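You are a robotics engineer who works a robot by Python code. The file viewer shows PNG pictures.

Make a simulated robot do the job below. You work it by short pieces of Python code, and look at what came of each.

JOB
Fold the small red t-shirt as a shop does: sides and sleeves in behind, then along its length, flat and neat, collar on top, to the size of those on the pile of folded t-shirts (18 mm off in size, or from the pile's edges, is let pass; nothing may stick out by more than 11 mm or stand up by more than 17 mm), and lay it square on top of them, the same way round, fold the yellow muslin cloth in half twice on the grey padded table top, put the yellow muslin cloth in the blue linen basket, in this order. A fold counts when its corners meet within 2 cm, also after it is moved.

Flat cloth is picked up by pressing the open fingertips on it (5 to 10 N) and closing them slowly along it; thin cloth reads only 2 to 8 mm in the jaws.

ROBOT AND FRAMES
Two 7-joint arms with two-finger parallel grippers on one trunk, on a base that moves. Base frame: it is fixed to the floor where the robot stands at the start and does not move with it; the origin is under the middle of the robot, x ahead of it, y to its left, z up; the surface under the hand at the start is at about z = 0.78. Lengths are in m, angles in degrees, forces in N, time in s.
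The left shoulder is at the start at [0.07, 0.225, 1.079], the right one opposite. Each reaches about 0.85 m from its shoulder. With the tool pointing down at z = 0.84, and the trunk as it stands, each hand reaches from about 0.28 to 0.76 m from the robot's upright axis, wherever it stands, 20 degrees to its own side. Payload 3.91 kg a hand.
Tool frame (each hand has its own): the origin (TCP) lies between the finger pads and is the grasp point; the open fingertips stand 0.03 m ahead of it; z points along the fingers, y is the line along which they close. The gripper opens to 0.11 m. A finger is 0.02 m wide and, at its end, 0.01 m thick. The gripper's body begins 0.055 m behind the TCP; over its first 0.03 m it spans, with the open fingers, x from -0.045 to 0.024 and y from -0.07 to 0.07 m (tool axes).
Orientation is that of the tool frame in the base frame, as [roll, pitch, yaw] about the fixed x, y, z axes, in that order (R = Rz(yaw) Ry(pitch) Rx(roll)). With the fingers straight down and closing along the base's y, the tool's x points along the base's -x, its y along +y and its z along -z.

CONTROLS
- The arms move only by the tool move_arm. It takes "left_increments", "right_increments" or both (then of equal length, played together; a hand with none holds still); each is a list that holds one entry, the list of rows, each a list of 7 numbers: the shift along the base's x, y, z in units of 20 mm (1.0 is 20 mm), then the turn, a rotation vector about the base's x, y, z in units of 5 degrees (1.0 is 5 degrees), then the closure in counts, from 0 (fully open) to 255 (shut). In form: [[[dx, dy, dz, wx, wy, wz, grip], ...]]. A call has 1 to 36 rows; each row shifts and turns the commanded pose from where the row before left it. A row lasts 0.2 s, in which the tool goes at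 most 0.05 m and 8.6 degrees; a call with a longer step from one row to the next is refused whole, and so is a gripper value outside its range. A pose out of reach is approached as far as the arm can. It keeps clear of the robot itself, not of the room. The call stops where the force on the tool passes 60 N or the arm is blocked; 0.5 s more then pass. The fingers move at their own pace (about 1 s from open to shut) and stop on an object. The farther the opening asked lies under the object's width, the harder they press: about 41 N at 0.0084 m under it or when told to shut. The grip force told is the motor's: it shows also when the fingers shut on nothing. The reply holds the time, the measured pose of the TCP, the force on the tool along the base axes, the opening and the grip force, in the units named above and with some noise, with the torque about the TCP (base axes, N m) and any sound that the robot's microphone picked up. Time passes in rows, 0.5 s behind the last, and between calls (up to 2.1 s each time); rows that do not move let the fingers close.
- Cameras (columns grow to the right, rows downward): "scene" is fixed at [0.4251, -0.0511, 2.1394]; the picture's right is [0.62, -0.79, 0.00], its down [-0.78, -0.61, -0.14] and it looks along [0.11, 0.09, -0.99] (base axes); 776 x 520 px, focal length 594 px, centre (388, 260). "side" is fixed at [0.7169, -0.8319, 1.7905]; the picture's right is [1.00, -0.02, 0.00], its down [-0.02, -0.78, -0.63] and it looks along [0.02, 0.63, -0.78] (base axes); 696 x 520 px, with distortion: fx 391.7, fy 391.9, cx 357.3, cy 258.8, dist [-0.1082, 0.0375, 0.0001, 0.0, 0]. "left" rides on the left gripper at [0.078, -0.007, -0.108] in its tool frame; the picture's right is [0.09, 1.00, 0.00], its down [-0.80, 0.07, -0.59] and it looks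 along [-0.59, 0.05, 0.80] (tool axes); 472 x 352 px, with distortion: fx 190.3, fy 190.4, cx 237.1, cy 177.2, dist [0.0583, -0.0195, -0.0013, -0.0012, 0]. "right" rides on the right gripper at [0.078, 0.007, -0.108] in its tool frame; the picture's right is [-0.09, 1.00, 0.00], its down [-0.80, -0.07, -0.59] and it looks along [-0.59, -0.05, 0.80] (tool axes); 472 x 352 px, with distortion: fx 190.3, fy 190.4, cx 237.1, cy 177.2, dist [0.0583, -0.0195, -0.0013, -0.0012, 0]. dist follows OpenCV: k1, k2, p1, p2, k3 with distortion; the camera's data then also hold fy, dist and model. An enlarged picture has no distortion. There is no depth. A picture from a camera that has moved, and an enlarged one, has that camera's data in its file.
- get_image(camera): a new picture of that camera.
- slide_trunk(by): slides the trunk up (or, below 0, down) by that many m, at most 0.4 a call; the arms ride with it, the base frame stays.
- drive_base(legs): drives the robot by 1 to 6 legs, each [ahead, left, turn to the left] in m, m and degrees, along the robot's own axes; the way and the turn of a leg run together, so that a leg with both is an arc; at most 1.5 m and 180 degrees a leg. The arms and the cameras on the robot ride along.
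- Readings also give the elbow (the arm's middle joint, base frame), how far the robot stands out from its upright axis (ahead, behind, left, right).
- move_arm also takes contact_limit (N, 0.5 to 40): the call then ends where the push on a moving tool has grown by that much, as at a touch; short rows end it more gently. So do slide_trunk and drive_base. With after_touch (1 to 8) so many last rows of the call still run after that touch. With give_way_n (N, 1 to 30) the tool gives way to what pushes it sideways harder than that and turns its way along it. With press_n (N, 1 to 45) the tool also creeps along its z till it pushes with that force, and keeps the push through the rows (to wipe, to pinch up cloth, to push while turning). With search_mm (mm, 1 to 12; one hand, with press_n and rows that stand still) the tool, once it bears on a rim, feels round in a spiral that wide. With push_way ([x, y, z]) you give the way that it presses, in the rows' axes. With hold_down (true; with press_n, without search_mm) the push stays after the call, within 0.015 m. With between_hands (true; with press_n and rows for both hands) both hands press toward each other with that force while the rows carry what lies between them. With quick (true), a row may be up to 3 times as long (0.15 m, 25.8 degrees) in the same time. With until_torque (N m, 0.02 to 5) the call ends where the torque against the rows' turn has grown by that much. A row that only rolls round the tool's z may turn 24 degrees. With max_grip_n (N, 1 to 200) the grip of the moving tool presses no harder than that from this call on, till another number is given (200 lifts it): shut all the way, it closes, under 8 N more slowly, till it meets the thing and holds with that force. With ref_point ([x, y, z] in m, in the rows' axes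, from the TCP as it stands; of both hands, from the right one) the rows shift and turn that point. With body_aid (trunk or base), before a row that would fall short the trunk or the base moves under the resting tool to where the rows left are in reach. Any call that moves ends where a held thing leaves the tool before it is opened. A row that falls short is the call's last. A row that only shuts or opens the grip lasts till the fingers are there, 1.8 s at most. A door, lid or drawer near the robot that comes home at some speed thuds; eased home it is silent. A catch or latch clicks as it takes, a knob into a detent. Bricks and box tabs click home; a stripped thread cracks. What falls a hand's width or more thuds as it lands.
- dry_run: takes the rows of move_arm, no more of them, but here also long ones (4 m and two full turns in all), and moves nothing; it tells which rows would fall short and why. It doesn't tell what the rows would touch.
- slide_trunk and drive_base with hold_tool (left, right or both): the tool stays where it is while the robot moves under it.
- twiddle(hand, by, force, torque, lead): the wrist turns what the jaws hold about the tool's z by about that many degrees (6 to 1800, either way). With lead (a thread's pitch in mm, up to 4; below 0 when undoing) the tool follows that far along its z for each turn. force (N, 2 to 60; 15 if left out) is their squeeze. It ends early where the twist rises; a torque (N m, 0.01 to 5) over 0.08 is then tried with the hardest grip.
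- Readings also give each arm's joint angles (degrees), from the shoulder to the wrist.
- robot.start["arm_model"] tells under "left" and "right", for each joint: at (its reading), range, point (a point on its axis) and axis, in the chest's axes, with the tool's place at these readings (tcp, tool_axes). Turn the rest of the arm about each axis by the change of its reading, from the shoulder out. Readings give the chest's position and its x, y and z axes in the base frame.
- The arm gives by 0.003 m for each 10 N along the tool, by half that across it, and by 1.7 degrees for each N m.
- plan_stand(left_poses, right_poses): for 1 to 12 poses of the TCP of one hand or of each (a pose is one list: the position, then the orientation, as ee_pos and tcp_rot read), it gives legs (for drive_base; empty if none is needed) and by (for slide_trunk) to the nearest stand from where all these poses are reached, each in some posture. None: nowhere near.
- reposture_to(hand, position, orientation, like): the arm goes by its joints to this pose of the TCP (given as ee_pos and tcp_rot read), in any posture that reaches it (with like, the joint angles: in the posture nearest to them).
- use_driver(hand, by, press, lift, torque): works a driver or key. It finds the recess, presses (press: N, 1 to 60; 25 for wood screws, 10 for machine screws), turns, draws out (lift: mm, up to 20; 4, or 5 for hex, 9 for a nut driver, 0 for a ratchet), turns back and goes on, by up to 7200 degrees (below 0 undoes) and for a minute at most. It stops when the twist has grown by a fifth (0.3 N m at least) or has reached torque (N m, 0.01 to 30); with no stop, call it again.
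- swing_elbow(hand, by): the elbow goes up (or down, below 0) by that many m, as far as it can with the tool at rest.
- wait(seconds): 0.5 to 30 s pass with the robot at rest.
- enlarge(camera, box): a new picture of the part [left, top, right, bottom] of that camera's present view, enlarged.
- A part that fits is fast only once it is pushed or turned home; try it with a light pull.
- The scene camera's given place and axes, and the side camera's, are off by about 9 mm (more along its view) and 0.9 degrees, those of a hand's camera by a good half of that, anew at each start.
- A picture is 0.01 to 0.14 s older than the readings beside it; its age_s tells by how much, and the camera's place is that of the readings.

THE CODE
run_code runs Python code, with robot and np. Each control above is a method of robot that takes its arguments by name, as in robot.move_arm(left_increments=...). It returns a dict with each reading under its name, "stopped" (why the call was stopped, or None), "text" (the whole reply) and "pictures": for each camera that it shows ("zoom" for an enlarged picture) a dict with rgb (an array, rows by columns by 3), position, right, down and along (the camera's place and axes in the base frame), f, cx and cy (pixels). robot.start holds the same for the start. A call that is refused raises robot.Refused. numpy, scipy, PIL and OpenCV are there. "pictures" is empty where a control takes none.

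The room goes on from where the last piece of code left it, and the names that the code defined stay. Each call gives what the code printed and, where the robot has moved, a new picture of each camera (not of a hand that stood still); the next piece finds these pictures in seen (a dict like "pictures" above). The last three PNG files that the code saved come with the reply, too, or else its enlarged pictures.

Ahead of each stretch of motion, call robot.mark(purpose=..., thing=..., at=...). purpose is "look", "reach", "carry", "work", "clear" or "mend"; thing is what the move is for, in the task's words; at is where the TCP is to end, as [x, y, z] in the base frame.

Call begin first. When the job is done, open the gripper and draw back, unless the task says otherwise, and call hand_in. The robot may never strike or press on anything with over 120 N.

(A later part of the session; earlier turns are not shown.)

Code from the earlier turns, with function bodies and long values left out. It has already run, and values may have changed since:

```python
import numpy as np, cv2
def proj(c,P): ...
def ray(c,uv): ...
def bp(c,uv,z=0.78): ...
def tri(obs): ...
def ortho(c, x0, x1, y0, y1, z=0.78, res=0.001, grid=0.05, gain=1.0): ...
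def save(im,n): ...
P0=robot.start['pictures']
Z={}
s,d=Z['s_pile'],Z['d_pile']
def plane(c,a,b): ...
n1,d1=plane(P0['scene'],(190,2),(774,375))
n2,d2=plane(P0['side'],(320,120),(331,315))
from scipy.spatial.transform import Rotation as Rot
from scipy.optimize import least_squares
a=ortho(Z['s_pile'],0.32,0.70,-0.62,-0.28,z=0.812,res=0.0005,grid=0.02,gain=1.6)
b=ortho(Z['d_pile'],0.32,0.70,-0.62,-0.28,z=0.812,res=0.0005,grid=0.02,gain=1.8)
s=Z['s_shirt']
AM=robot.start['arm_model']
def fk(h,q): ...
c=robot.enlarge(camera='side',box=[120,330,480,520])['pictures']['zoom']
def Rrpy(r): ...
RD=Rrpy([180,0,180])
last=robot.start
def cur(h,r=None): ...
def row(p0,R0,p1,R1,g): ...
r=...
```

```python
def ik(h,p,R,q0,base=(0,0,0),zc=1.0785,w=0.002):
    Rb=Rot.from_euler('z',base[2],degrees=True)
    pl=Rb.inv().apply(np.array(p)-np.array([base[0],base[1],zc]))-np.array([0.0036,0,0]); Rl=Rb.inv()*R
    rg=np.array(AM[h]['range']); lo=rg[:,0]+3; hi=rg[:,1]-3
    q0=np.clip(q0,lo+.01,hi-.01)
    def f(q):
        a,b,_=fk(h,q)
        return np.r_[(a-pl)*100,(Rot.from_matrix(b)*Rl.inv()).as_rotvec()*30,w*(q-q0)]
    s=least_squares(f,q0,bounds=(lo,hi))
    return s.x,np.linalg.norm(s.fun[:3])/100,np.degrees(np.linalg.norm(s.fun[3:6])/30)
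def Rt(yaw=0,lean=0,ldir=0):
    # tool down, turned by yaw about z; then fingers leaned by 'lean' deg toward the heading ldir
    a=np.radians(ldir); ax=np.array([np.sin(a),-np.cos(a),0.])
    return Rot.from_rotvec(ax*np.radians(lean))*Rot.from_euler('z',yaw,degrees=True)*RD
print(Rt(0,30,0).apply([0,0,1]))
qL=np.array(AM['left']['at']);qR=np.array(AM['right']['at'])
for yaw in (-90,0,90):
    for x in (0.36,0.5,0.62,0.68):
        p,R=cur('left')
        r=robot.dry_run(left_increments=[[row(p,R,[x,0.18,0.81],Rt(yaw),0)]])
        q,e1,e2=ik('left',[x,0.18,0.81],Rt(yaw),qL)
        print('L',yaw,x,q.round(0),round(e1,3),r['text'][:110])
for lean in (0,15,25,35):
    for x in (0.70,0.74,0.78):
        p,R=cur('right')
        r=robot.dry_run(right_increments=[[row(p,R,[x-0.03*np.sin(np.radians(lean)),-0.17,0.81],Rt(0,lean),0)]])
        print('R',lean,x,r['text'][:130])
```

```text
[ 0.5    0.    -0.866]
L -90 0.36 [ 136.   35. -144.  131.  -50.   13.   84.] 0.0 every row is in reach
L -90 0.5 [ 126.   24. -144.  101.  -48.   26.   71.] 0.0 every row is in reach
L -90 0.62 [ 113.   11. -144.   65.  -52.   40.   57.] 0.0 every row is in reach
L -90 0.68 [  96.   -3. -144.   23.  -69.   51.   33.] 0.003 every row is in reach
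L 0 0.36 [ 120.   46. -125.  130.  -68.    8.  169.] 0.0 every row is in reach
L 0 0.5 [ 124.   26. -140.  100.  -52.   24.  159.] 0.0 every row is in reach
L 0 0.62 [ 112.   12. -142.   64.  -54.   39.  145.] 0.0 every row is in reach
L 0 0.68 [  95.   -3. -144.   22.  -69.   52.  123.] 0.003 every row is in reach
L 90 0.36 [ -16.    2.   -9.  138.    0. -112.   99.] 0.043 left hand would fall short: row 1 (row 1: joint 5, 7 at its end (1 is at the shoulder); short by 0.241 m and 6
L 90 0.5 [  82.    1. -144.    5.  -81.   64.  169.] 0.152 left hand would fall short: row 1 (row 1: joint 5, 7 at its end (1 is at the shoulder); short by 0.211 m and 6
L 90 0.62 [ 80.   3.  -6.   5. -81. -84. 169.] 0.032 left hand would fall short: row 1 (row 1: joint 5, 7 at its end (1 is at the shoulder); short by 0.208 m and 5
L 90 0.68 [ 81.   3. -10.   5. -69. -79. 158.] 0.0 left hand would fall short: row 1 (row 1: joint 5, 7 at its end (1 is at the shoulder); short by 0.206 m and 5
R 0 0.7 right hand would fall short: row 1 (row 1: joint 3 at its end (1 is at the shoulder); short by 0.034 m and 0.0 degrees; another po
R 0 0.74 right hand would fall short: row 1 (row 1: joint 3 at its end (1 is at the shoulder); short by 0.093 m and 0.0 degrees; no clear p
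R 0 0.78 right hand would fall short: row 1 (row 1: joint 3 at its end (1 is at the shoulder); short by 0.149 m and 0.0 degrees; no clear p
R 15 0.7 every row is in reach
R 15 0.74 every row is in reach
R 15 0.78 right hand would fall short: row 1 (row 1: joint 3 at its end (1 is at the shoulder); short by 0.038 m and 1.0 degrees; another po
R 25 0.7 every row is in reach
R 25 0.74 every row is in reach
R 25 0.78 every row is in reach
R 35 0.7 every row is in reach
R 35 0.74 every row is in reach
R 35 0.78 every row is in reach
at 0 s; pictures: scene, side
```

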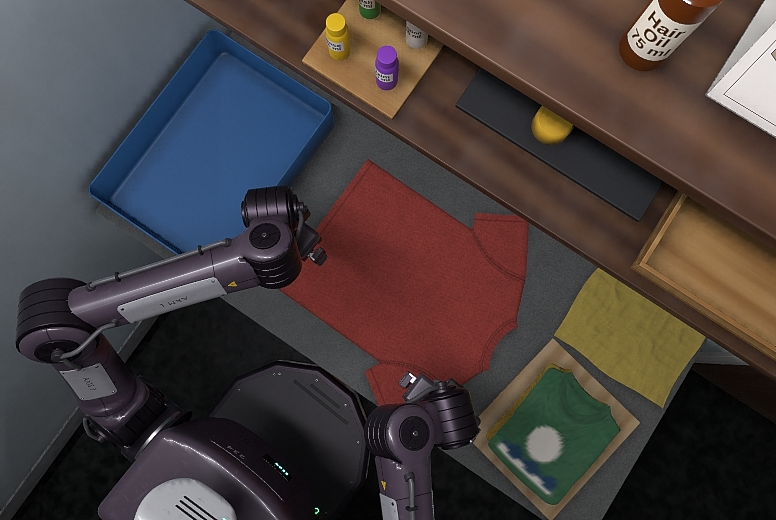

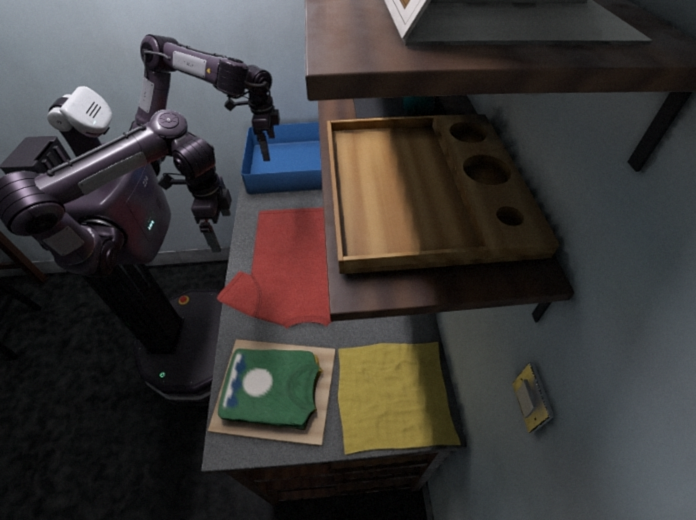

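```python
from scipy.interpolate import PchipInterpolator, CubicSpline
from scipy.spatial.transform import Slerp
TIP=0.03
def G(w): return int(round(np.clip(255*(1-w/0.11),0,255)))
grip={'left':0,'right':0}
def tip(h,r=None):
    p,R=cur(h,r); return p+R.apply([0,0,TIP])
def poses_to_rows(h,poses,start=None,off=(0,0,0)):
    # poses: list of (tip xyz, R, grip)
    p,R=start or cur(h); rows=[]
    for t,R1,g in poses:
        p1=np.array(t,float)+np.array(off)-R1.apply([0,0,TIP])
        rows.append([float(v) for v in row(p,R,p1,R1,g)]); p,R=p1,R1
    return rows
def ease(n,a=0.6):
    u=np.arange(1,n+1)/n
    return (1-a)*u+a*(u*u*(3-2*u))
def path(h,wps,n,g1=None,gr=(0,1),a=0.6,start=None,g0=None,ts=None):
    # smooth path of the fingertips through wps [(xyz,R)], n rows
    if start is None: start=(tip(h),cur(h)[1])
    P=np.array([start[0]]+[w[0] for w in wps],float); Rs=[start[1]]+[w[1] for w in wps]
    if ts is None:
        d=np.array([max(np.linalg.norm(P[i+1]-P[i]),(Rs[i+1]*Rs[i].inv()).magnitude()*0.3,1e-4) for i in range(len(wps))])
        s=np.r_[0,np.cumsum(d)]/d.sum()
    else: s=np.r_[0,ts]
    f=PchipInterpolator(s,P); sl=Slerp(s,Rot.concatenate(Rs))
    g0=grip[h] if g0 is None else g0; g1=g0 if g1 is None else g1
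    out=[]
    for i,u in enumerate(np.clip(ease(n,a),0,s[-1])):
        k=np.clip(((i+1)/n-gr[0])/max(gr[1]-gr[0],1e-6),0,1)
        out.append((f(u),sl(u),int(round(g0+(g1-g0)*k))))
    return out
def show(r):
    print('t',r['time'],'stopped',r['stopped'])
    for h in ('left','right'):
        if h+'_ee_pos' in r: print(' ',h,'tip',tip(h,r),'rot',r[h+'_tcp_rot'],'F',r[h+'_ft_force'],'w',r[h+'_gripper_width'],'gf',r[h+'_grip_force'],'q',r[h+'_joint angles'])
    print('  base',r.get('robot x, y, heading'),'chest',r.get('chest position'))
def upd(r):
    global last
    last={**last,**r}; return r
def go(L=None,R=None,dry=False,off=(0,0,0),verbose=True,**kw):
    a={}
    if L is not None: a['left_increments']=[poses_to_rows('left',L,off=off)]
    if R is not None: a['right_increments']=[poses_to_rows('right',R,off=off)]
    if dry:
        t=robot.dry_run(**a)['text']; return t
    r=upd(robot.move_arm(**a,**kw))
    if L is not None: grip['left']=L[-1][2]
    if R is not None: grip['right']=R[-1][2]
    if verbose: show(r)
    return r
AX=2.7
L=path('left',[([0.397,0.212,0.83],Rt(-90+AX))],8)+path('left',[([0.40,0.212,0.785],Rt(-90+AX)),([0.47,0.215,0.85],Rt(-90+AX,-15)),([0.52,0.217,0.795],Rt(-90+AX,-35))],10,start=(np.array([0.397,0.212,0.83]),Rt(-90+AX)))
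R=path('right',[([0.345,-0.125,0.83],Rt(90+AX))],8)+path('right',[([0.345,-0.125,0.785],Rt(90+AX)),([0.47,-0.12,0.88],Rt(90+AX,-12)),([0.59,-0.115,0.795],Rt(90+AX,-25))],10,start=(np.array([0.345,-0.125,0.83]),Rt(90+AX)))
print(go(L,R,dry=True)); print(go(L,R,dry=True,off=(-0.035,0,0)))
L=path('left',[([0.6,0.23,0.87],Rt(-90+AX)),([0.722,0.235,0.785],Rt(-90+AX))],14)
R=path('right',[([0.6,-0.11,0.87],Rt(AX,15)),([0.825,-0.115,0.785],Rt(AX,27))],14)
print(go(L,R,dry=True,off=(-0.035,0,0)))
```

```text
left hand would fall short: row 16, 17, 18 (row 16: joint 3, 5 at its end (1 is at the shoulder); short by 0.006 m and 2.0 degrees; the last pose is in reach with the trunk moved by 0.15 m; with body_aid the robot looks for a place from which the rows are in reach)
right hand would fall short: row 17, 18 (row 17: joint 3, 5 at its end (1 is at the shoulder); short by 0.038 m and 3.0 degrees; the last pose is in reach with the trunk moved by 0.05 m; with body_aid the robot looks for a place from which the rows are in reach)
left hand would fall short: row 17, 18 (row 17: joint 3, 5 at its end (1 is at the shoulder); short by 0.006 m and 1.0 degrees; the last pose is in reach with the trunk moved by 0.2 m; with body_aid the robot looks for a place from which the rows are in reach)
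right hand would fall short: row 17, 18 (row 17: joint 3, 5 at its end (1 is at the shoulder); short by 0.003 m and 0.0 degrees; the last pose is in reach with the trunk moved by 0.1 m; with body_aid the robot looks for a place from which the rows are in reach)
left hand would fall short: row 14 (row 14: joint 3 at its end (1 is at the shoulder); short by 0.008 m and 0.0 degrees; another posture of the arm reaches the last pose; with body_aid the robot looks for a place from which the rows are in reach)
at 0 s; pictures: scene, side
```

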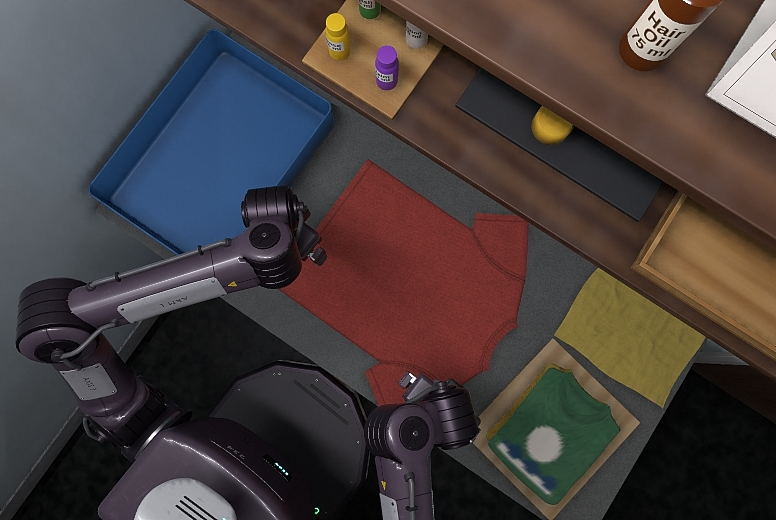

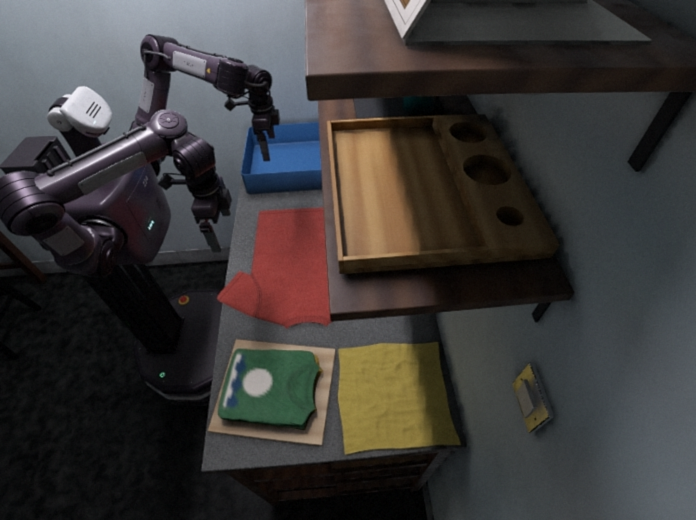

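```python
def short(t): 
    import re
    return 'OK' if t.startswith('every') else ' | '.join(re.findall(r'(left|right) hand would fall short: (row [\d, ]+).*?(short by [\d.]+ m and [\d.]+)',t) and [' '.join(m) for m in re.findall(r'(left|right) hand would fall short: (row [\d, ]+).*?(short by [\d.]+ m and [\d.]+)',t)] or [t[:100]])
for dz in (-0.05,0,0.05,0.1,0.15):
    off=(-0.035,0,-dz)
    L=path('left',[([0.397,0.212,0.83],Rt(-90+AX))],8)+path('left',[([0.40,0.212,0.785],Rt(-90+AX)),([0.47,0.215,0.85],Rt(-90+AX,-15)),([0.52,0.217,0.795],Rt(-90+AX,-30))],10,start=(np.array([0.397,0.212,0.83]),Rt(-90+AX)))
    R=path('right',[([0.345,-0.125,0.83],Rt(90+AX))],8)+path('right',[([0.345,-0.125,0.785],Rt(90+AX)),([0.47,-0.12,0.88],Rt(90+AX,-12)),([0.59,-0.115,0.795],Rt(90+AX,-22))],10,start=(np.array([0.345,-0.125,0.83]),Rt(90+AX)))
    print(dz,'near',short(go(L,R,dry=True,off=off)))
    L=path('left',[([0.6,0.23,0.87],Rt(-90+AX)),([0.722,0.235,0.785],Rt(-90+AX))],14)
    R=path('right',[([0.6,-0.11,0.87],Rt(AX,15)),([0.825,-0.115,0.785],Rt(AX,25))],14)
    print(dz,'far',short(go(L,R,dry=True,off=off)))
```

```text
-0.05 near left row 18  short by 0.009 m and 2.0 | right row 1, 2, 18  short by 0.038 m and 6.0
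-0.05 far left row 14  short by 0.015 m and 0.0 | right row 1  short by 0.028 m and 1.0
0 near right row 18  short by 0.01 m and 1.0
0 far left row 14  short by 0.008 m and 0.0
0.05 near right row 18  short by 0.006 m and 0.0
0.05 far left row 14  short by 0.008 m and 0.0 | right row 14  short by 0.009 m and 0.0
0.1 near right row 18  short by 0.009 m and 0.0
0.1 far left row 14  short by 0.014 m and 0.0 | right row 14  short by 0.021 m and 1.0
0.15 near right row 18  short by 0.017 m and 1.0
0.15 far left row 14  short by 0.023 m and 0.0 | right row 13, 14  short by 0.016 m and 1.0
at 0 s; pictures: scene, side
```

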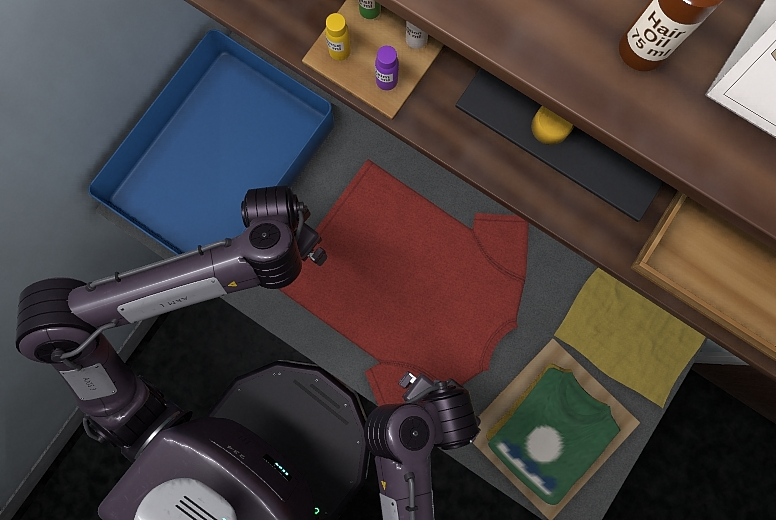

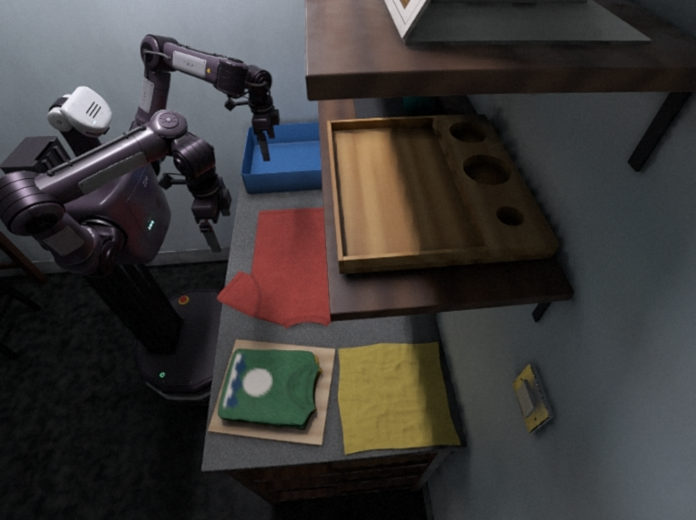

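```python
robot.mark(purpose="reach",thing="small red t-shirt",at=[0.397,0.212,0.85])
r=upd(robot.drive_base(legs=[[0.043,0,0]])); print(r['text'])
if r['stopped'] is None:
    L=path('left',[([0.42,0.21,0.92],Rt(-65)),([0.397,0.212,0.82],Rt(-90+AX))],15,g1=G(0.038),gr=(0.1,0.7))
    R=path('right',[([0.365,-0.135,0.92],Rt(68)),([0.345,-0.125,0.82],Rt(90+AX))],15,g1=G(0.042),gr=(0.1,0.7))
    t=go(L,R,dry=True); print(t)
    if t.startswith('every'): r=go(L,R)
```

```text
time: 1.6
left_ee_pos: [0.5203, 0.185, 1.1184]
left_tcp_rot: [180.0, -0.1, 180.0]
left_ft_force: [2.7, -1.1, 0.1]
left_ft_torque: [0.1, 0.31, 0.05]
left_gripper_width: 0.11
left_grip_force: 0.0
left_joint angles: [159.0, 16.4, -141.2, 87.1, -80.6, 64.0, 134.5]
left_elbow: [0.232, 0.298, 1.345]
right_ee_pos: [0.449, -0.1771, 1.1308]
right_tcp_rot: [180.0, -0.2, 179.9]
right_ft_force: [1.6, 1.5, -2.7]
right_ft_torque: [-0.11, 0.26, 0.09]
right_gripper_width: 0.11
right_grip_force: 0.0
right_joint angles: [167.8, 23.6, -134.9, 101.1, -83.9, 64.6, 141.2]
right_elbow: [0.186, -0.332, 1.35]
trunk travel left (down, up): [-0.574, 0.366]
robot x, y, heading: [0.0404, 0.0016, -0.1]
stands out: [0.53, 0.26, 0.37, 0.41]
chest position: [0.047, -0.0001, 1.0785]
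chest axes: [[1.0, 0.0, -0.0041], [0.0, 1.0, 0.0001], [0.0041, -0.0001, 1.0]]
every row is in reach
t 5.1 stopped None
  left tip [0.3953 0.2121 0.8197] rot [-179.8, 0.2, 92.6] F [1.3, 0.9, -0.1] w 0.0378 gf 0.1 q [133.3, 52.9, -130.4, 134.2, -69.9, 15.0, 77.5]
  right tip [ 0.3439 -0.1249  0.8201] rot [179.8, -0.1, -87.4] F [1.2, 0.0, 0.1] w 0.0417 gf 0.1 q [135.3, 33.3, -125.6, 141.6, -56.9, 17.3, 98.9]
  base [0.0402, 0.0016, -0.1] chest [0.0457, 0.0003, 1.079]
at 5 s; pictures: scene, right, left, side
```

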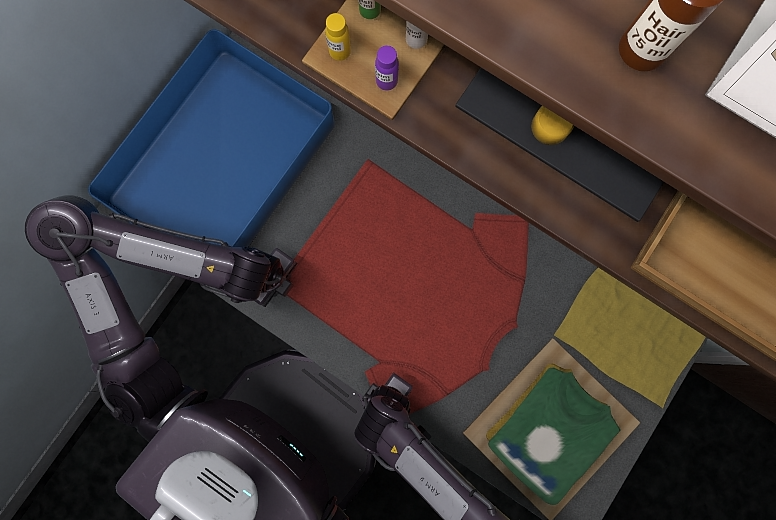

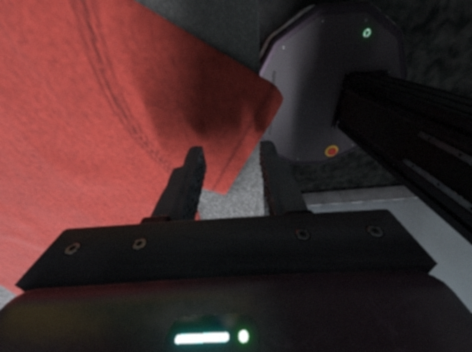

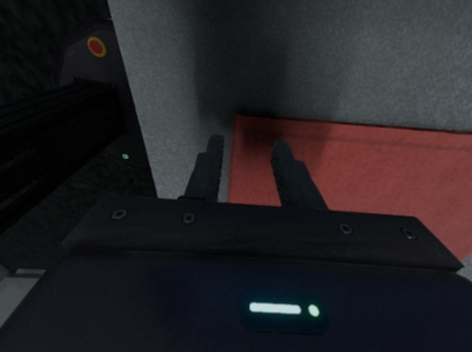

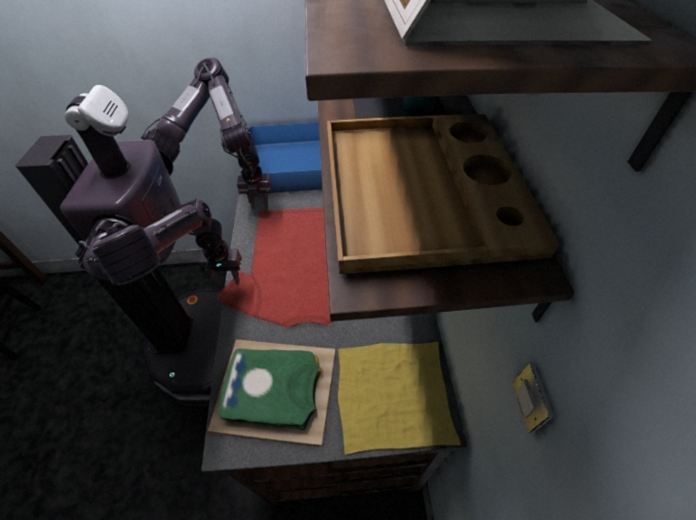

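```python
def draw_fingers(c,h,r=None,ztab=None,gain=1.0):
    r=r or last
    im=np.clip(c['rgb'].astype(float)*gain,0,255).astype(np.uint8).copy(); p,R=cur(h,r); w=r[h+'_gripper_width']
    for sgn in (-1,1):
        pts=np.array([[x,sgn*(w/2+y),TIP] for x,y in ((-.01,0),(.01,0),(.01,.01),(-.01,.01))])
        W=p+R.apply(pts)
        cv2.polylines(im,[np.round(proj(c,W)).astype(np.int32)],True,(0,255,0),1)
        if ztab is not None:
            W[:,2]=ztab; cv2.polylines(im,[np.round(proj(c,W)).astype(np.int32)],True,(255,255,0),1)
    return im
S1=dict(seen)
zl=robot.enlarge(camera='left',box=[170,85,330,205])['pictures']['zoom']
zr=robot.enlarge(camera='right',box=[150,70,330,205])['pictures']['zoom']
save(np.hstack([draw_fingers(zl,'left',ztab=0.78,gain=2),draw_fingers(zr,'right',ztab=0.78,gain=1.6)]),'o1.png')
save(np.hstack([ortho(S1['left'],0.26,0.56,0.08,0.34,res=0.0005,grid=0.02,gain=2),ortho(S1['right'],0.26,0.56,-0.26,0.04,res=0.0005,grid=0.02,gain=1.5)]),'o2.png')
save(ortho(S1['scene'],0.2,0.95,-0.65,0.7,res=0.001,gain=1.4),'o3.png')
```

```text
at 5 s; pictures: o1.png, o2.png, o3.png
```

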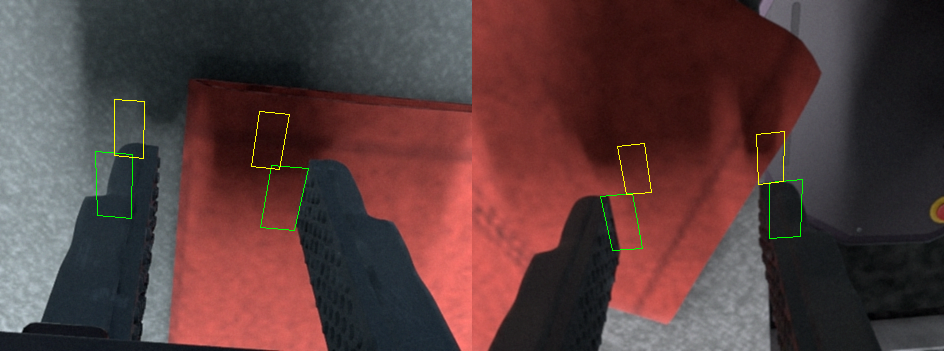

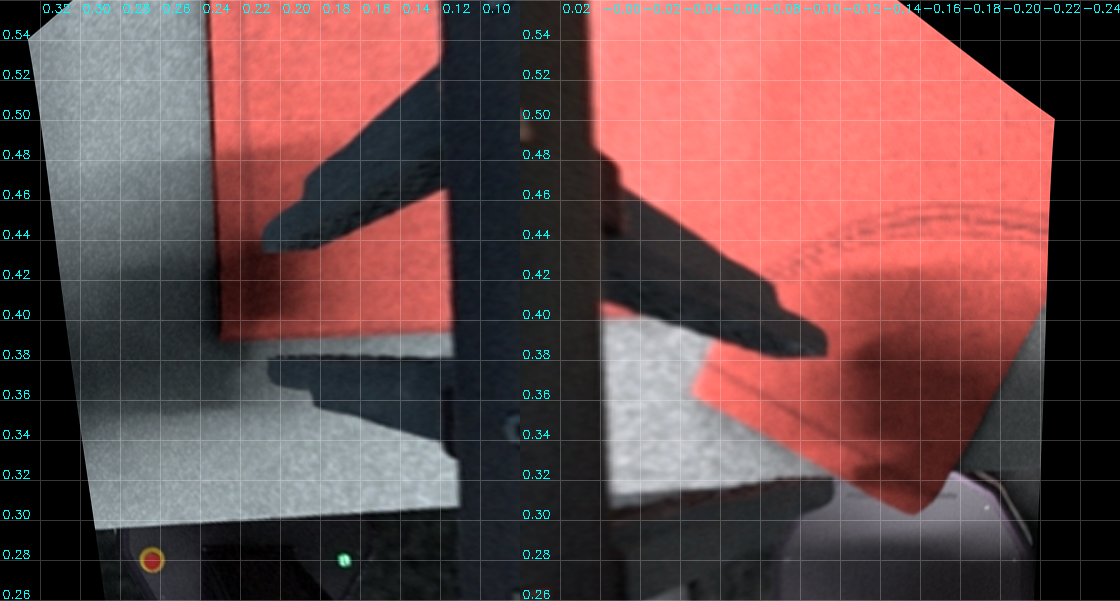

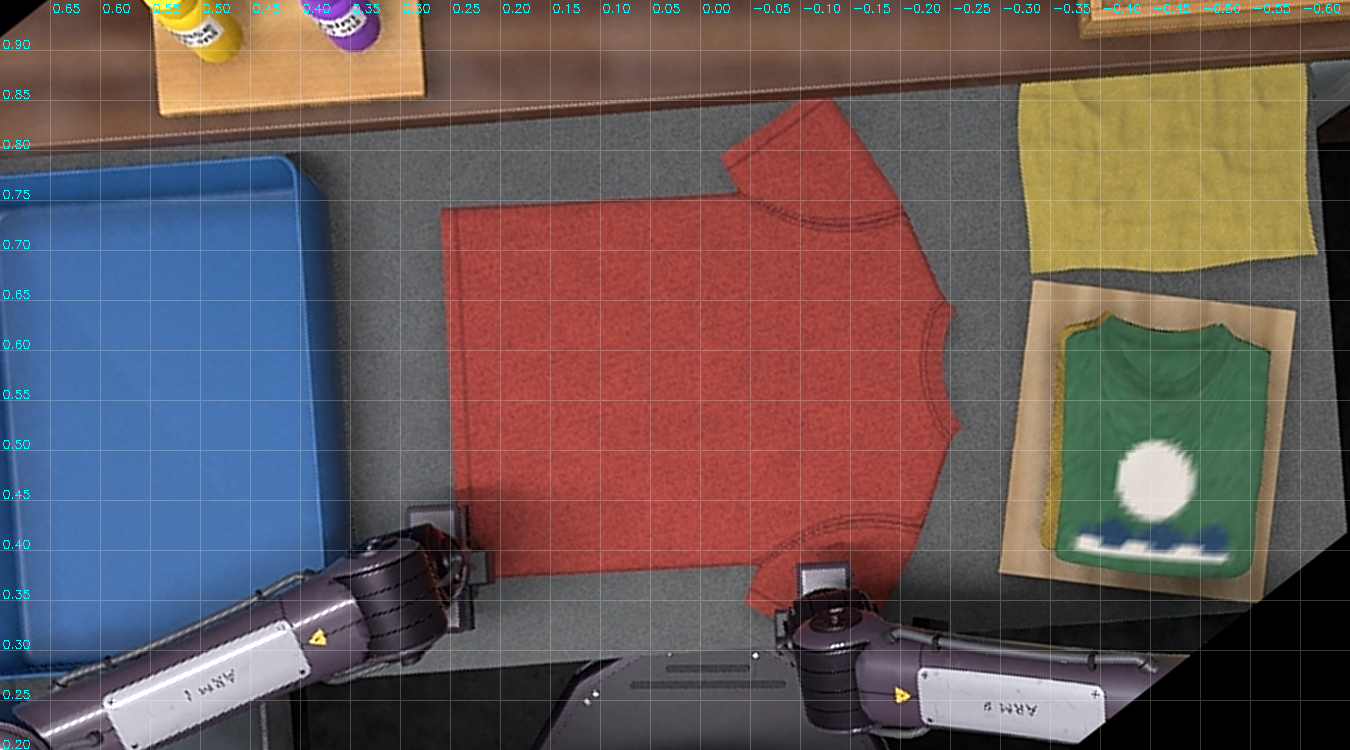

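```python
def crops(items,s=8,hw=14,gain=1.5):
    out=[]
    for c,uv in items:
        u,v=uv; M=np.array([[s,0,hw*s-u*s],[0,s,hw*s-v*s]],float)
        im=cv2.warpAffine(np.ascontiguousarray(c['rgb']),M,(2*hw*s,2*hw*s),flags=cv2.INTER_CUBIC)
        im=np.clip(im*float(gain),0,255).astype(np.uint8)
        cv2.drawMarker(im,(hw*s,hw*s),(0,255,255),cv2.MARKER_CROSS,14,1); out.append(im)
    while len(out)%6: out.append(np.zeros_like(out[0]))
    return np.vstack([np.hstack(out[i:i+6]) for i in range(0,len(out),6)])
OBS=[('left',P0['left'],'hemN',(272,19)),('left',P0['left'],'hemF',(255,183)),('left',P0['left'],'colN',(20,80)),('left',P0['left'],'colF',(42,112)),('left',P0['left'],'bFL',(21,143)),
('right',P0['right'],'hemN',(447,44)),('right',P0['right'],'cufLoN',(297,46)),('right',P0['right'],'pitN',(289,68)),('right',P0['right'],'colN',(205,138)),('right',P0['right'],'colF',(213,174)),('right',P0['right'],'bNL',(173,74)),('right',P0['right'],'bNR',(37,66)),('right',P0['right'],'bFL',(189,185)),
('side',P0['side'],'hemN',(260,210)),('side',P0['side'],'cufLoN',(240,272)),('side',P0['side'],'pitN',(251,276)),('scene',S1['scene'],'bNL',(463,434))]
save(crops([(c,uv) for _,c,_,uv in OBS]),'o1.png')
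save(np.hstack([cv2.resize(np.clip(zl['rgb']*2.5,0,255).astype(np.uint8),None,fx=1.5,fy=1.5),cv2.resize(np.clip(zr['rgb']*2.5,0,255).astype(np.uint8),None,fx=1.5,fy=1.5)]),'o2.png')
zd=robot.enlarge(camera='side',box=[205,175,305,305])['pictures']['zoom']
im=draw_fingers(zd,'left',gain=2); im=draw_fingers({**zd,'rgb':im},'right'); save(cv2.resize(im,None,fx=1.6,fy=1.6),'o3.png')
```

```text
at 5 s; pictures: o1.png, o2.png, o3.png
```

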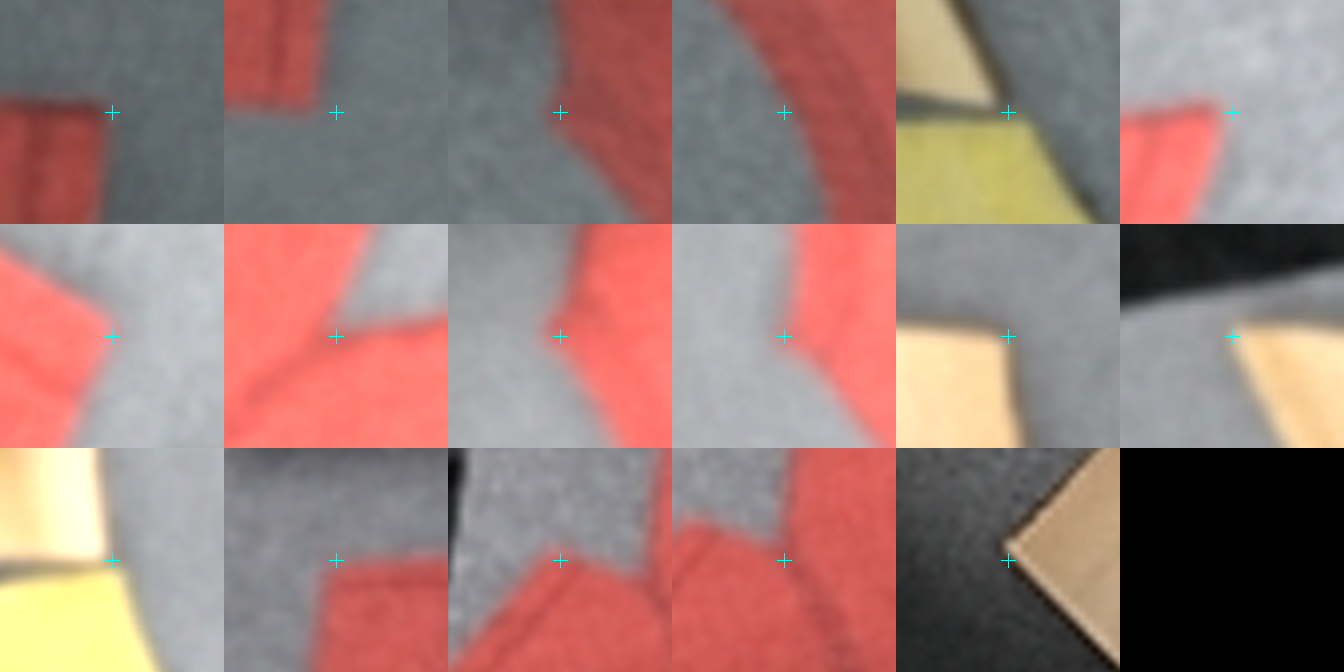

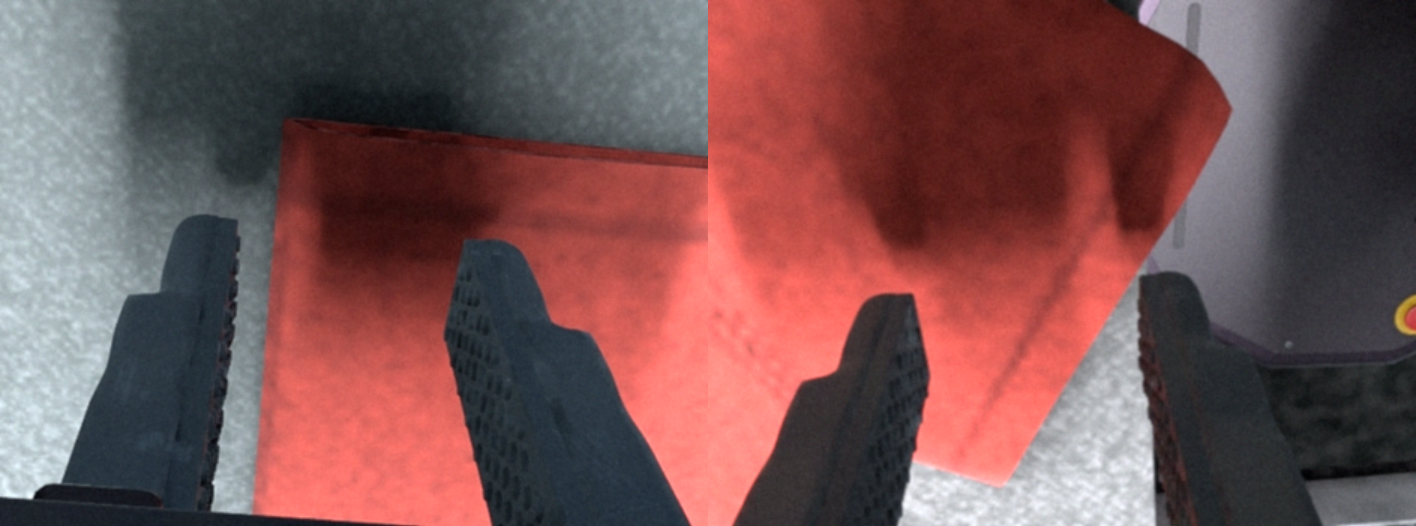

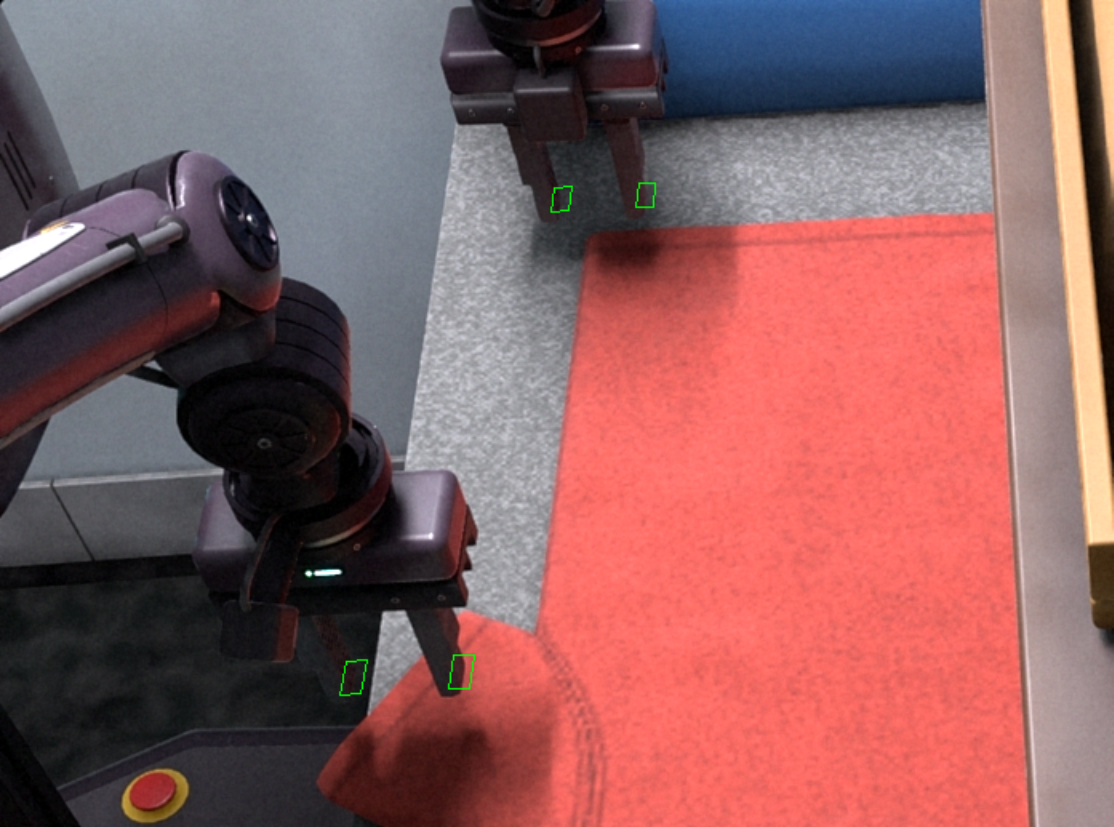

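```python
def corr(c,x):
    B=np.array([c['right'],c['down'],c['along']]).T
    B2=B@Rot.from_rotvec(x[3:6]).as_matrix()
    return {**c,'position':np.array(c['position'])+B@x[:3],'right':B2[:,0],'down':B2[:,1],'along':B2[:,2]}
OB=[]
def add(cam,c,d,sig):
    for k,uv in d.items(): OB.append((cam,c,k,np.array(uv,float),sig))
add('left',P0['left'],dict(hemN=(271.3,17.6),hemF=(252,182.5),colN=(18.6,79.5),bFL=(20,142.5)),0.7)
add('right',P0['right'],dict(hemN=(446,42.6),cufLoN=(297.3,44.3),pitN=(288,67.3),colN=(203.4,137.5),colF=(212.5,174.5),bNL=(173,72.6),bNR=(37,64.6),bFL=(188.4,184.6)),0.7)
add('side',P0['side'],dict(hemN=(258.4,210.6),cufLoN=(238.8,270),pitN=(250.8,274)),0.7)
add('side',Z['d_col'],dict(colN=(416,394),colF=(624,381)),2.5)
add('side',Z['d_pile'],dict(bFL=(606,78),bFR=(551,482),bNR=(69,432),bNL=(196,41)),2)
add('scene',Z['s_shirt'],dict(hemF=(312,36),cufLoN=(305,431),pitN=(331,412),colF=(587,349),colN=(534,428)),1.5)
add('scene',Z['s_pile'],dict(bFL=(369,23),bFR=(607,254),bNR=(361,522)),1.5)
add('scene',S1['scene'],dict(bNL=(462.5,432.5)),0.6)
add('left',zl,dict(hemN=(286/1.5,119/1.5)),2.5)
add('right',zr,dict(cufLoN=(296/1.5,486/1.5)),2.5)
FO=[]
def addf(cam,c,h,loc,uv,sig,r=None):
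    p,R=cur(h,r); FO.append((cam,c,p,R,np.array(loc,float),np.array(uv,float),sig))
wl,wr=last['left_gripper_width'],last['right_gripper_width']
addf('left',zl,'left',(1,-wl/2,TIP),(237/1.5,219/1.5),2.5); addf('left',zl,'left',(1,wl/2,TIP),(464/1.5,240/1.5),2.5)
addf('right',zr,'right',(1,-wr/2,TIP),(204/1.5,294/1.5),2.5); addf('right',zr,'right',(1,wr/2,TIP),(433/1.5,275/1.5),2.5)
addf('side',zd,'right',(1,-wr/2-0.004,TIP),(450/1.6,694/1.6),2.5)
addf('side',zd,'left',(-1,-wl/2-0.004,TIP),(548/1.6,222/1.6),3); addf('side',zd,'left',(-1,wl/2+0.004,TIP),(634/1.6,218/1.6),3)
CAMS=['scene','side','left','right']
def solve(zsh=None):
    names=sorted({o[2] for o in OB})
    X0=[next(bp(c,uv,0.78)[0] for _,c,k,uv,_s in OB if k==n) for n in names]
    def f(x):
        C={n:x[6*i:6*i+6] for i,n in enumerate(CAMS)}; fx=x[24]; zs=x[25]; zb=x[26]; X=dict(zip(names,x[27:].reshape(-1,3))); e=[]
        for cam,c,k,uv,s in OB: e+=list((proj(corr(c,C[cam]),X[k])[0]-uv)/s)
        for cam,c,p,R,loc,uv,s in FO: e+=list((proj(corr(c,C[cam]),p+R.apply(loc*[fx,1,1]))[0]-uv)/s)
        for n in CAMS:
            k=1 if n in('scene','side') else 0.6
            e+=list(C[n][:3]/(np.array([.006,.006,.010])*k))+list(C[n][3:]/np.radians(0.65*k))
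        e.append((fx-0.008)/0.002)
        for n in names:
            if n[0]=='b': e.append((X[n][2]-zb)/0.0005)
            elif n in('hemN','hemF','cufLoN','pitN','colN','colF'): e.append((X[n][2]-zs)/0.0015)
        if zsh: e.append((zs-zsh)/0.001)
        return np.array(e)
    s=least_squares(f,np.r_[np.zeros(24),0.008,0.78,0.785,np.ravel(X0)],x_scale=0.01)
    x=s.x; print('cost',s.cost,'n',len(s.fun),'fx,zs,zb',x[24:27])
    C={n:x[6*i:6*i+6] for i,n in enumerate(CAMS)}
    for n in CAMS: print(n,C[n][:3]*1000,np.degrees(C[n][3:]))
    X=dict(zip(names,x[27:].reshape(-1,3)))
    for n in names: print(n,X[n])
    print(np.round(s.fun[:2*len(OB)+2*len(FO)],1))
    return C,X
CAL,X=solve()
def cc(cam,c=None): return corr(seen[cam] if c is None else c,CAL[cam])
```

```text
cost 21.324412858178597 n 113 fx,zs,zb [0.0104 0.7809 0.7846]
scene [ 3.4994  1.1043 14.4506] [0.0224 0.3104 0.3152]
side [-1.7176 -0.7747 -6.1794] [0.0741 0.3515 0.2121]
left [-7.1358 -0.5577  7.8726] [-0.2102 -0.2906 -0.1429]
right [ 3.4683 -1.5903  9.0137] [ 0.432   0.4184 -0.0877]
bFL [ 0.6721 -0.3396  0.7846]
bFR [ 0.64   -0.5971  0.7846]
bNL [ 0.3837 -0.3017  0.7844]
bNR [ 0.3517 -0.5602  0.7846]
colF [ 0.6437 -0.2637  0.7803]
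colN [ 0.528  -0.2681  0.7798]
cufLoN [ 0.3565 -0.0521  0.7822]
hemF [0.7478 0.2424 0.7809]
hemN [0.3822 0.2268 0.7814]
pitN [ 0.3936 -0.0654  0.7806]
[ 0.6  0.2  0.2  0.  -0.3  0.7 -0.1 -0.4 -0.1  0.1  0.2 -0.9  0.8 -0.1 -0.3 -0.5 -0.2 -0.  -0.4  0.6  0.1  0.1  0.   0.4  0.4  1.   1.6  1.1 -0.2
  0.1 -0.4 -0.5 -0.4 -0.5  0.5 -0.  -0.2  0.6  0.3  0.2 -0.2 -0.8  0.2  0.1 -0.2 -0.3  1.   0.3  0.6 -0.2  0.2 -0.3 -0.2  0.1 -0.4 -0.6 -0.3  0.3
 -0.1  0.5 -0.3  0.1 -0.2 -0.3  0.8  0.2 -1.1 -0.6  1.5 -0.2 -1.4  0.4 -0.7  0.4  0.4 -0.7 -0.7 -0.7]
at 5 s; pictures: none, as the robot has not moved
```

```python
AX=2.4; O=np.array([0.565,0.2346]); eu=np.array([np.cos(np.radians(AX)),np.sin(np.radians(AX))]); ev=np.array([eu[1],-eu[0]])
def W(u,v,z): return np.r_[O+u*eu+v*ev,z]
def UV(p): p=np.atleast_2d(p)[:,:2]-O; return np.stack([p@eu,p@ev],1)
sc=cc('scene',Z['s_shirt'])
for n,uv in dict(hemF=(312,36),pitF=(503,166),cufLoF=(510,136),cufHiF=(608,141),shF=(601,263),colF=(587,349),colN=(534,428),colM=(549,376),pitN=(331,412),cufLoN=(305,431)).items():
    print(n,UV(bp(sc,uv,0.781))[0])
print('near tip',UV(bp(cc('right',zr),(523/1.5,110/1.5),0.777)),'table edge',UV(bp(cc('right',zr),[(445/1.5,400/1.5),(430/1.5,10/1.5)],0.777)))
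robot.mark(purpose="reach",thing="small red t-shirt",at=list(W(-0.161,0.018,0.81)))
L=path('left',[(W(-0.161,0.018,0.787),Rt(-90+AX))],4)
R=path('right',[(W(-0.232,0.355,0.787),Rt(90+AX))],4)
r=go(L,R,contact_limit=8)
still=lambda h,n:[[[0,0,0,0,0,0,grip[h]]]*n]
r=upd(robot.move_arm(left_increments=still('left',5),right_increments=still('right',5),press_n=7)); print(r['text'])
print(tip('left'),tip('right'))
```

```text
hemF [ 0.183  -0.0006]
pitF [0.1846 0.2901]
cufLoF [0.2212 0.2758]
cufHiF [0.2868 0.3789]
shF [0.1542 0.4562]
colF [0.0568 0.5002]
colN [-0.0587  0.5005]
colM [0.0031 0.4807]
pitN [-0.1843  0.2908]
cufLoN [-0.2206  0.2784]
near tip [[-0.2822  0.3778]] table edge [[-0.2652  0.3011]
 [-0.262   0.3991]]
t 7.3 stopped None
  left tip [0.4054 0.2099 0.7876] rot [179.9, 0.0, 92.6] F [2.1, 1.8, -1.5] w 0.0378 gf 0.0 q [125.1, 51.9, -129.0, 131.3, -68.8, 8.9, 76.5]
  right tip [ 0.3481 -0.1302  0.787 ] rot [-179.8, 0.1, -87.4] F [-0.3, 1.7, 2.1] w 0.0417 gf 0.0 q [128.0, 33.9, -127.2, 140.1, -57.9, 9.5, 96.2]
  base [0.0402, 0.0016, -0.1] chest [0.046, 0.0005, 1.078]
time: 8.5
left_ee_pos: [0.4051, 0.2098, 0.8121]
left_tcp_rot: [179.5, 0.0, 92.6]
left_ft_force: [-0.5, 1.2, 6.8]
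left_mean force: [1.22, 1.25, 2.29]
left_ft_torque: [-0.24, -0.06, 0.16]
left_gripper_width: 0.0378
left_grip_force: 0.0
left_joint angles: [124.1, 51.8, -129.3, 131.1, -68.2, 7.5, 76.4]
left_elbow: [0.283, 0.451, 1.179]
right_ee_pos: [0.3477, -0.1301, 0.8131]
right_tcp_rot: [-179.8, 0.2, -87.4]
right_ft_force: [0.8, 1.6, 2.6]
right_mean force: [0.16, 1.34, 1.84]
right_ft_torque: [-0.18, 0.08, 0.18]
right_gripper_width: 0.0417
right_grip_force: 0.1
right_joint angles: [127.2, 33.6, -127.5, 139.8, -57.6, 8.7, 96.0]
right_elbow: [0.326, -0.378, 1.225]
left joints allow a turn about the tool's z of: [250.0, -100.0]
right joints allow a turn about the tool's z of: [80.0, -270.0]
trunk travel left (down, up): [-0.574, 0.366]
robot x, y, heading: [0.0402, 0.0016, -0.1]
stands out: [0.42, 0.26, 0.53, 0.46]
chest position: [0.0451, 0.0001, 1.0782]
chest axes: [[1.0, 0.0001, -0.0025], [-0.0001, 1.0, -0.0001], [0.0025, 0.0001, 1.0]]
[0.4054 0.2098 0.7821] [ 0.3478 -0.13    0.7831]
at 9 s; pictures: scene, right, left, side
```

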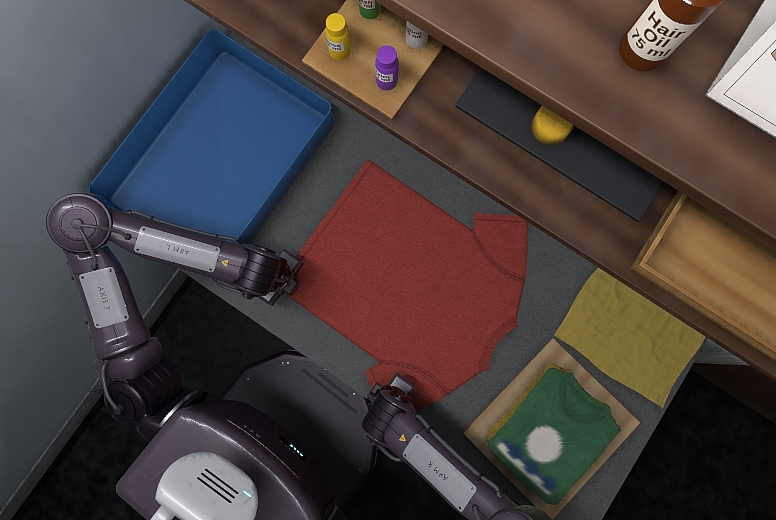

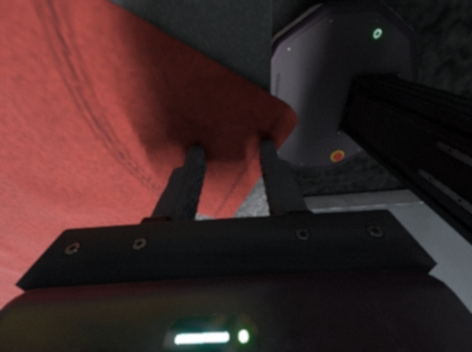

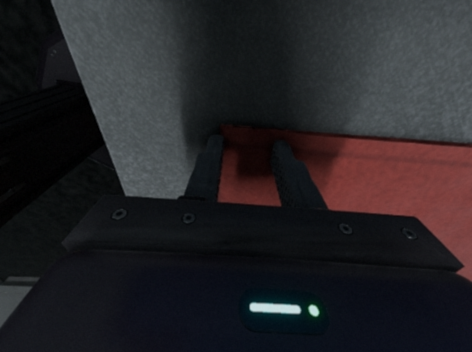

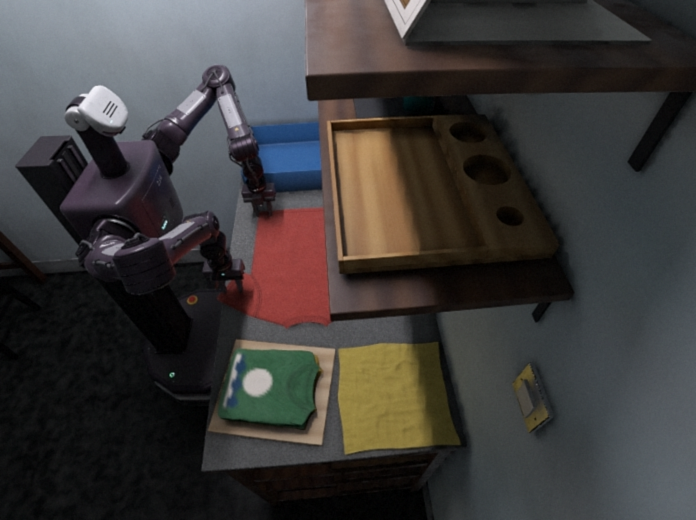

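```python
def pinch_rows(h,shift,nstill=3,n=7,wend=0.013):
    # slow closing; the hand shifts so that one finger stays put
    w0=last[h+'_gripper_width']; g0=grip[h]
    gs=[g0]*nstill+[int(round(g)) for g in np.linspace(g0,G(wend),n+1)[1:]]+[255]*4
    ws=[0.11*(1-g/255) for g in gs]; ws=np.maximum(ws,0.005)
    fr=(ws[0]-ws)/(ws[0]-0.005); fr=np.r_[0,0,fr[:-1]]
    d=np.diff(fr); s=np.array(shift)*(ws[0]-0.005)/2
    return [[list(s*k/0.02)+[0,0,0,g] for k,g in zip(d,gs)]]
def pinch(L=None,R=None,press=7,nstill=3,n=7,**kw):
    a={}
    if L is not None: a['left_increments']=pinch_rows('left',L,nstill,n)
    if R is not None: a['right_increments']=pinch_rows('right',R,nstill,n)
    r=upd(robot.move_arm(**a,press_n=press,**kw))
    if L is not None: grip['left']=255
    if R is not None: grip['right']=255
    show(r); return r
EU=np.r_[eu,0]; EV=np.r_[ev,0]
robot.mark(purpose="work",thing="small red t-shirt",at=list(W(-0.145,0.018,0.812)))
r=pinch(EU,EU,nstill=4)
def hz(g=2.0,box=(150,70,330,205)):
    a=robot.enlarge(camera='left',box=list(box))['pictures']['zoom']; b=robot.enlarge(camera='right',box=list(box))['pictures']['zoom']
    im=np.hstack([a['rgb'],b['rgb']]); im=np.clip((im/255.)**0.75*255*g/1.5,0,255).astype(np.uint8)
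    save(cv2.resize(im,None,fx=1.4,fy=1.4,interpolation=cv2.INTER_CUBIC),'hz.png'); return a,b
_=hz()
```

```text
t 12.2 stopped None
  left tip [0.4193 0.2102 0.7824] rot [179.8, 0.0, 92.6] F [-4.3, -0.8, 6.0] w 0.0051 gf 7.0 q [123.2, 50.4, -128.8, 127.6, -68.1, 8.7, 74.5]
  right tip [ 0.3649 -0.1293  0.7824] rot [179.8, 0.3, -87.4] F [-4.0, 0.4, 8.0] w 0.0043 gf 4.9 q [126.3, 33.6, -128.0, 136.0, -57.8, 10.0, 92.7]
  base [0.0401, 0.0016, -0.1] chest [0.0436, 0.0002, 1.078]
at 12 s; pictures: scene, right, left, side, hz.png
```

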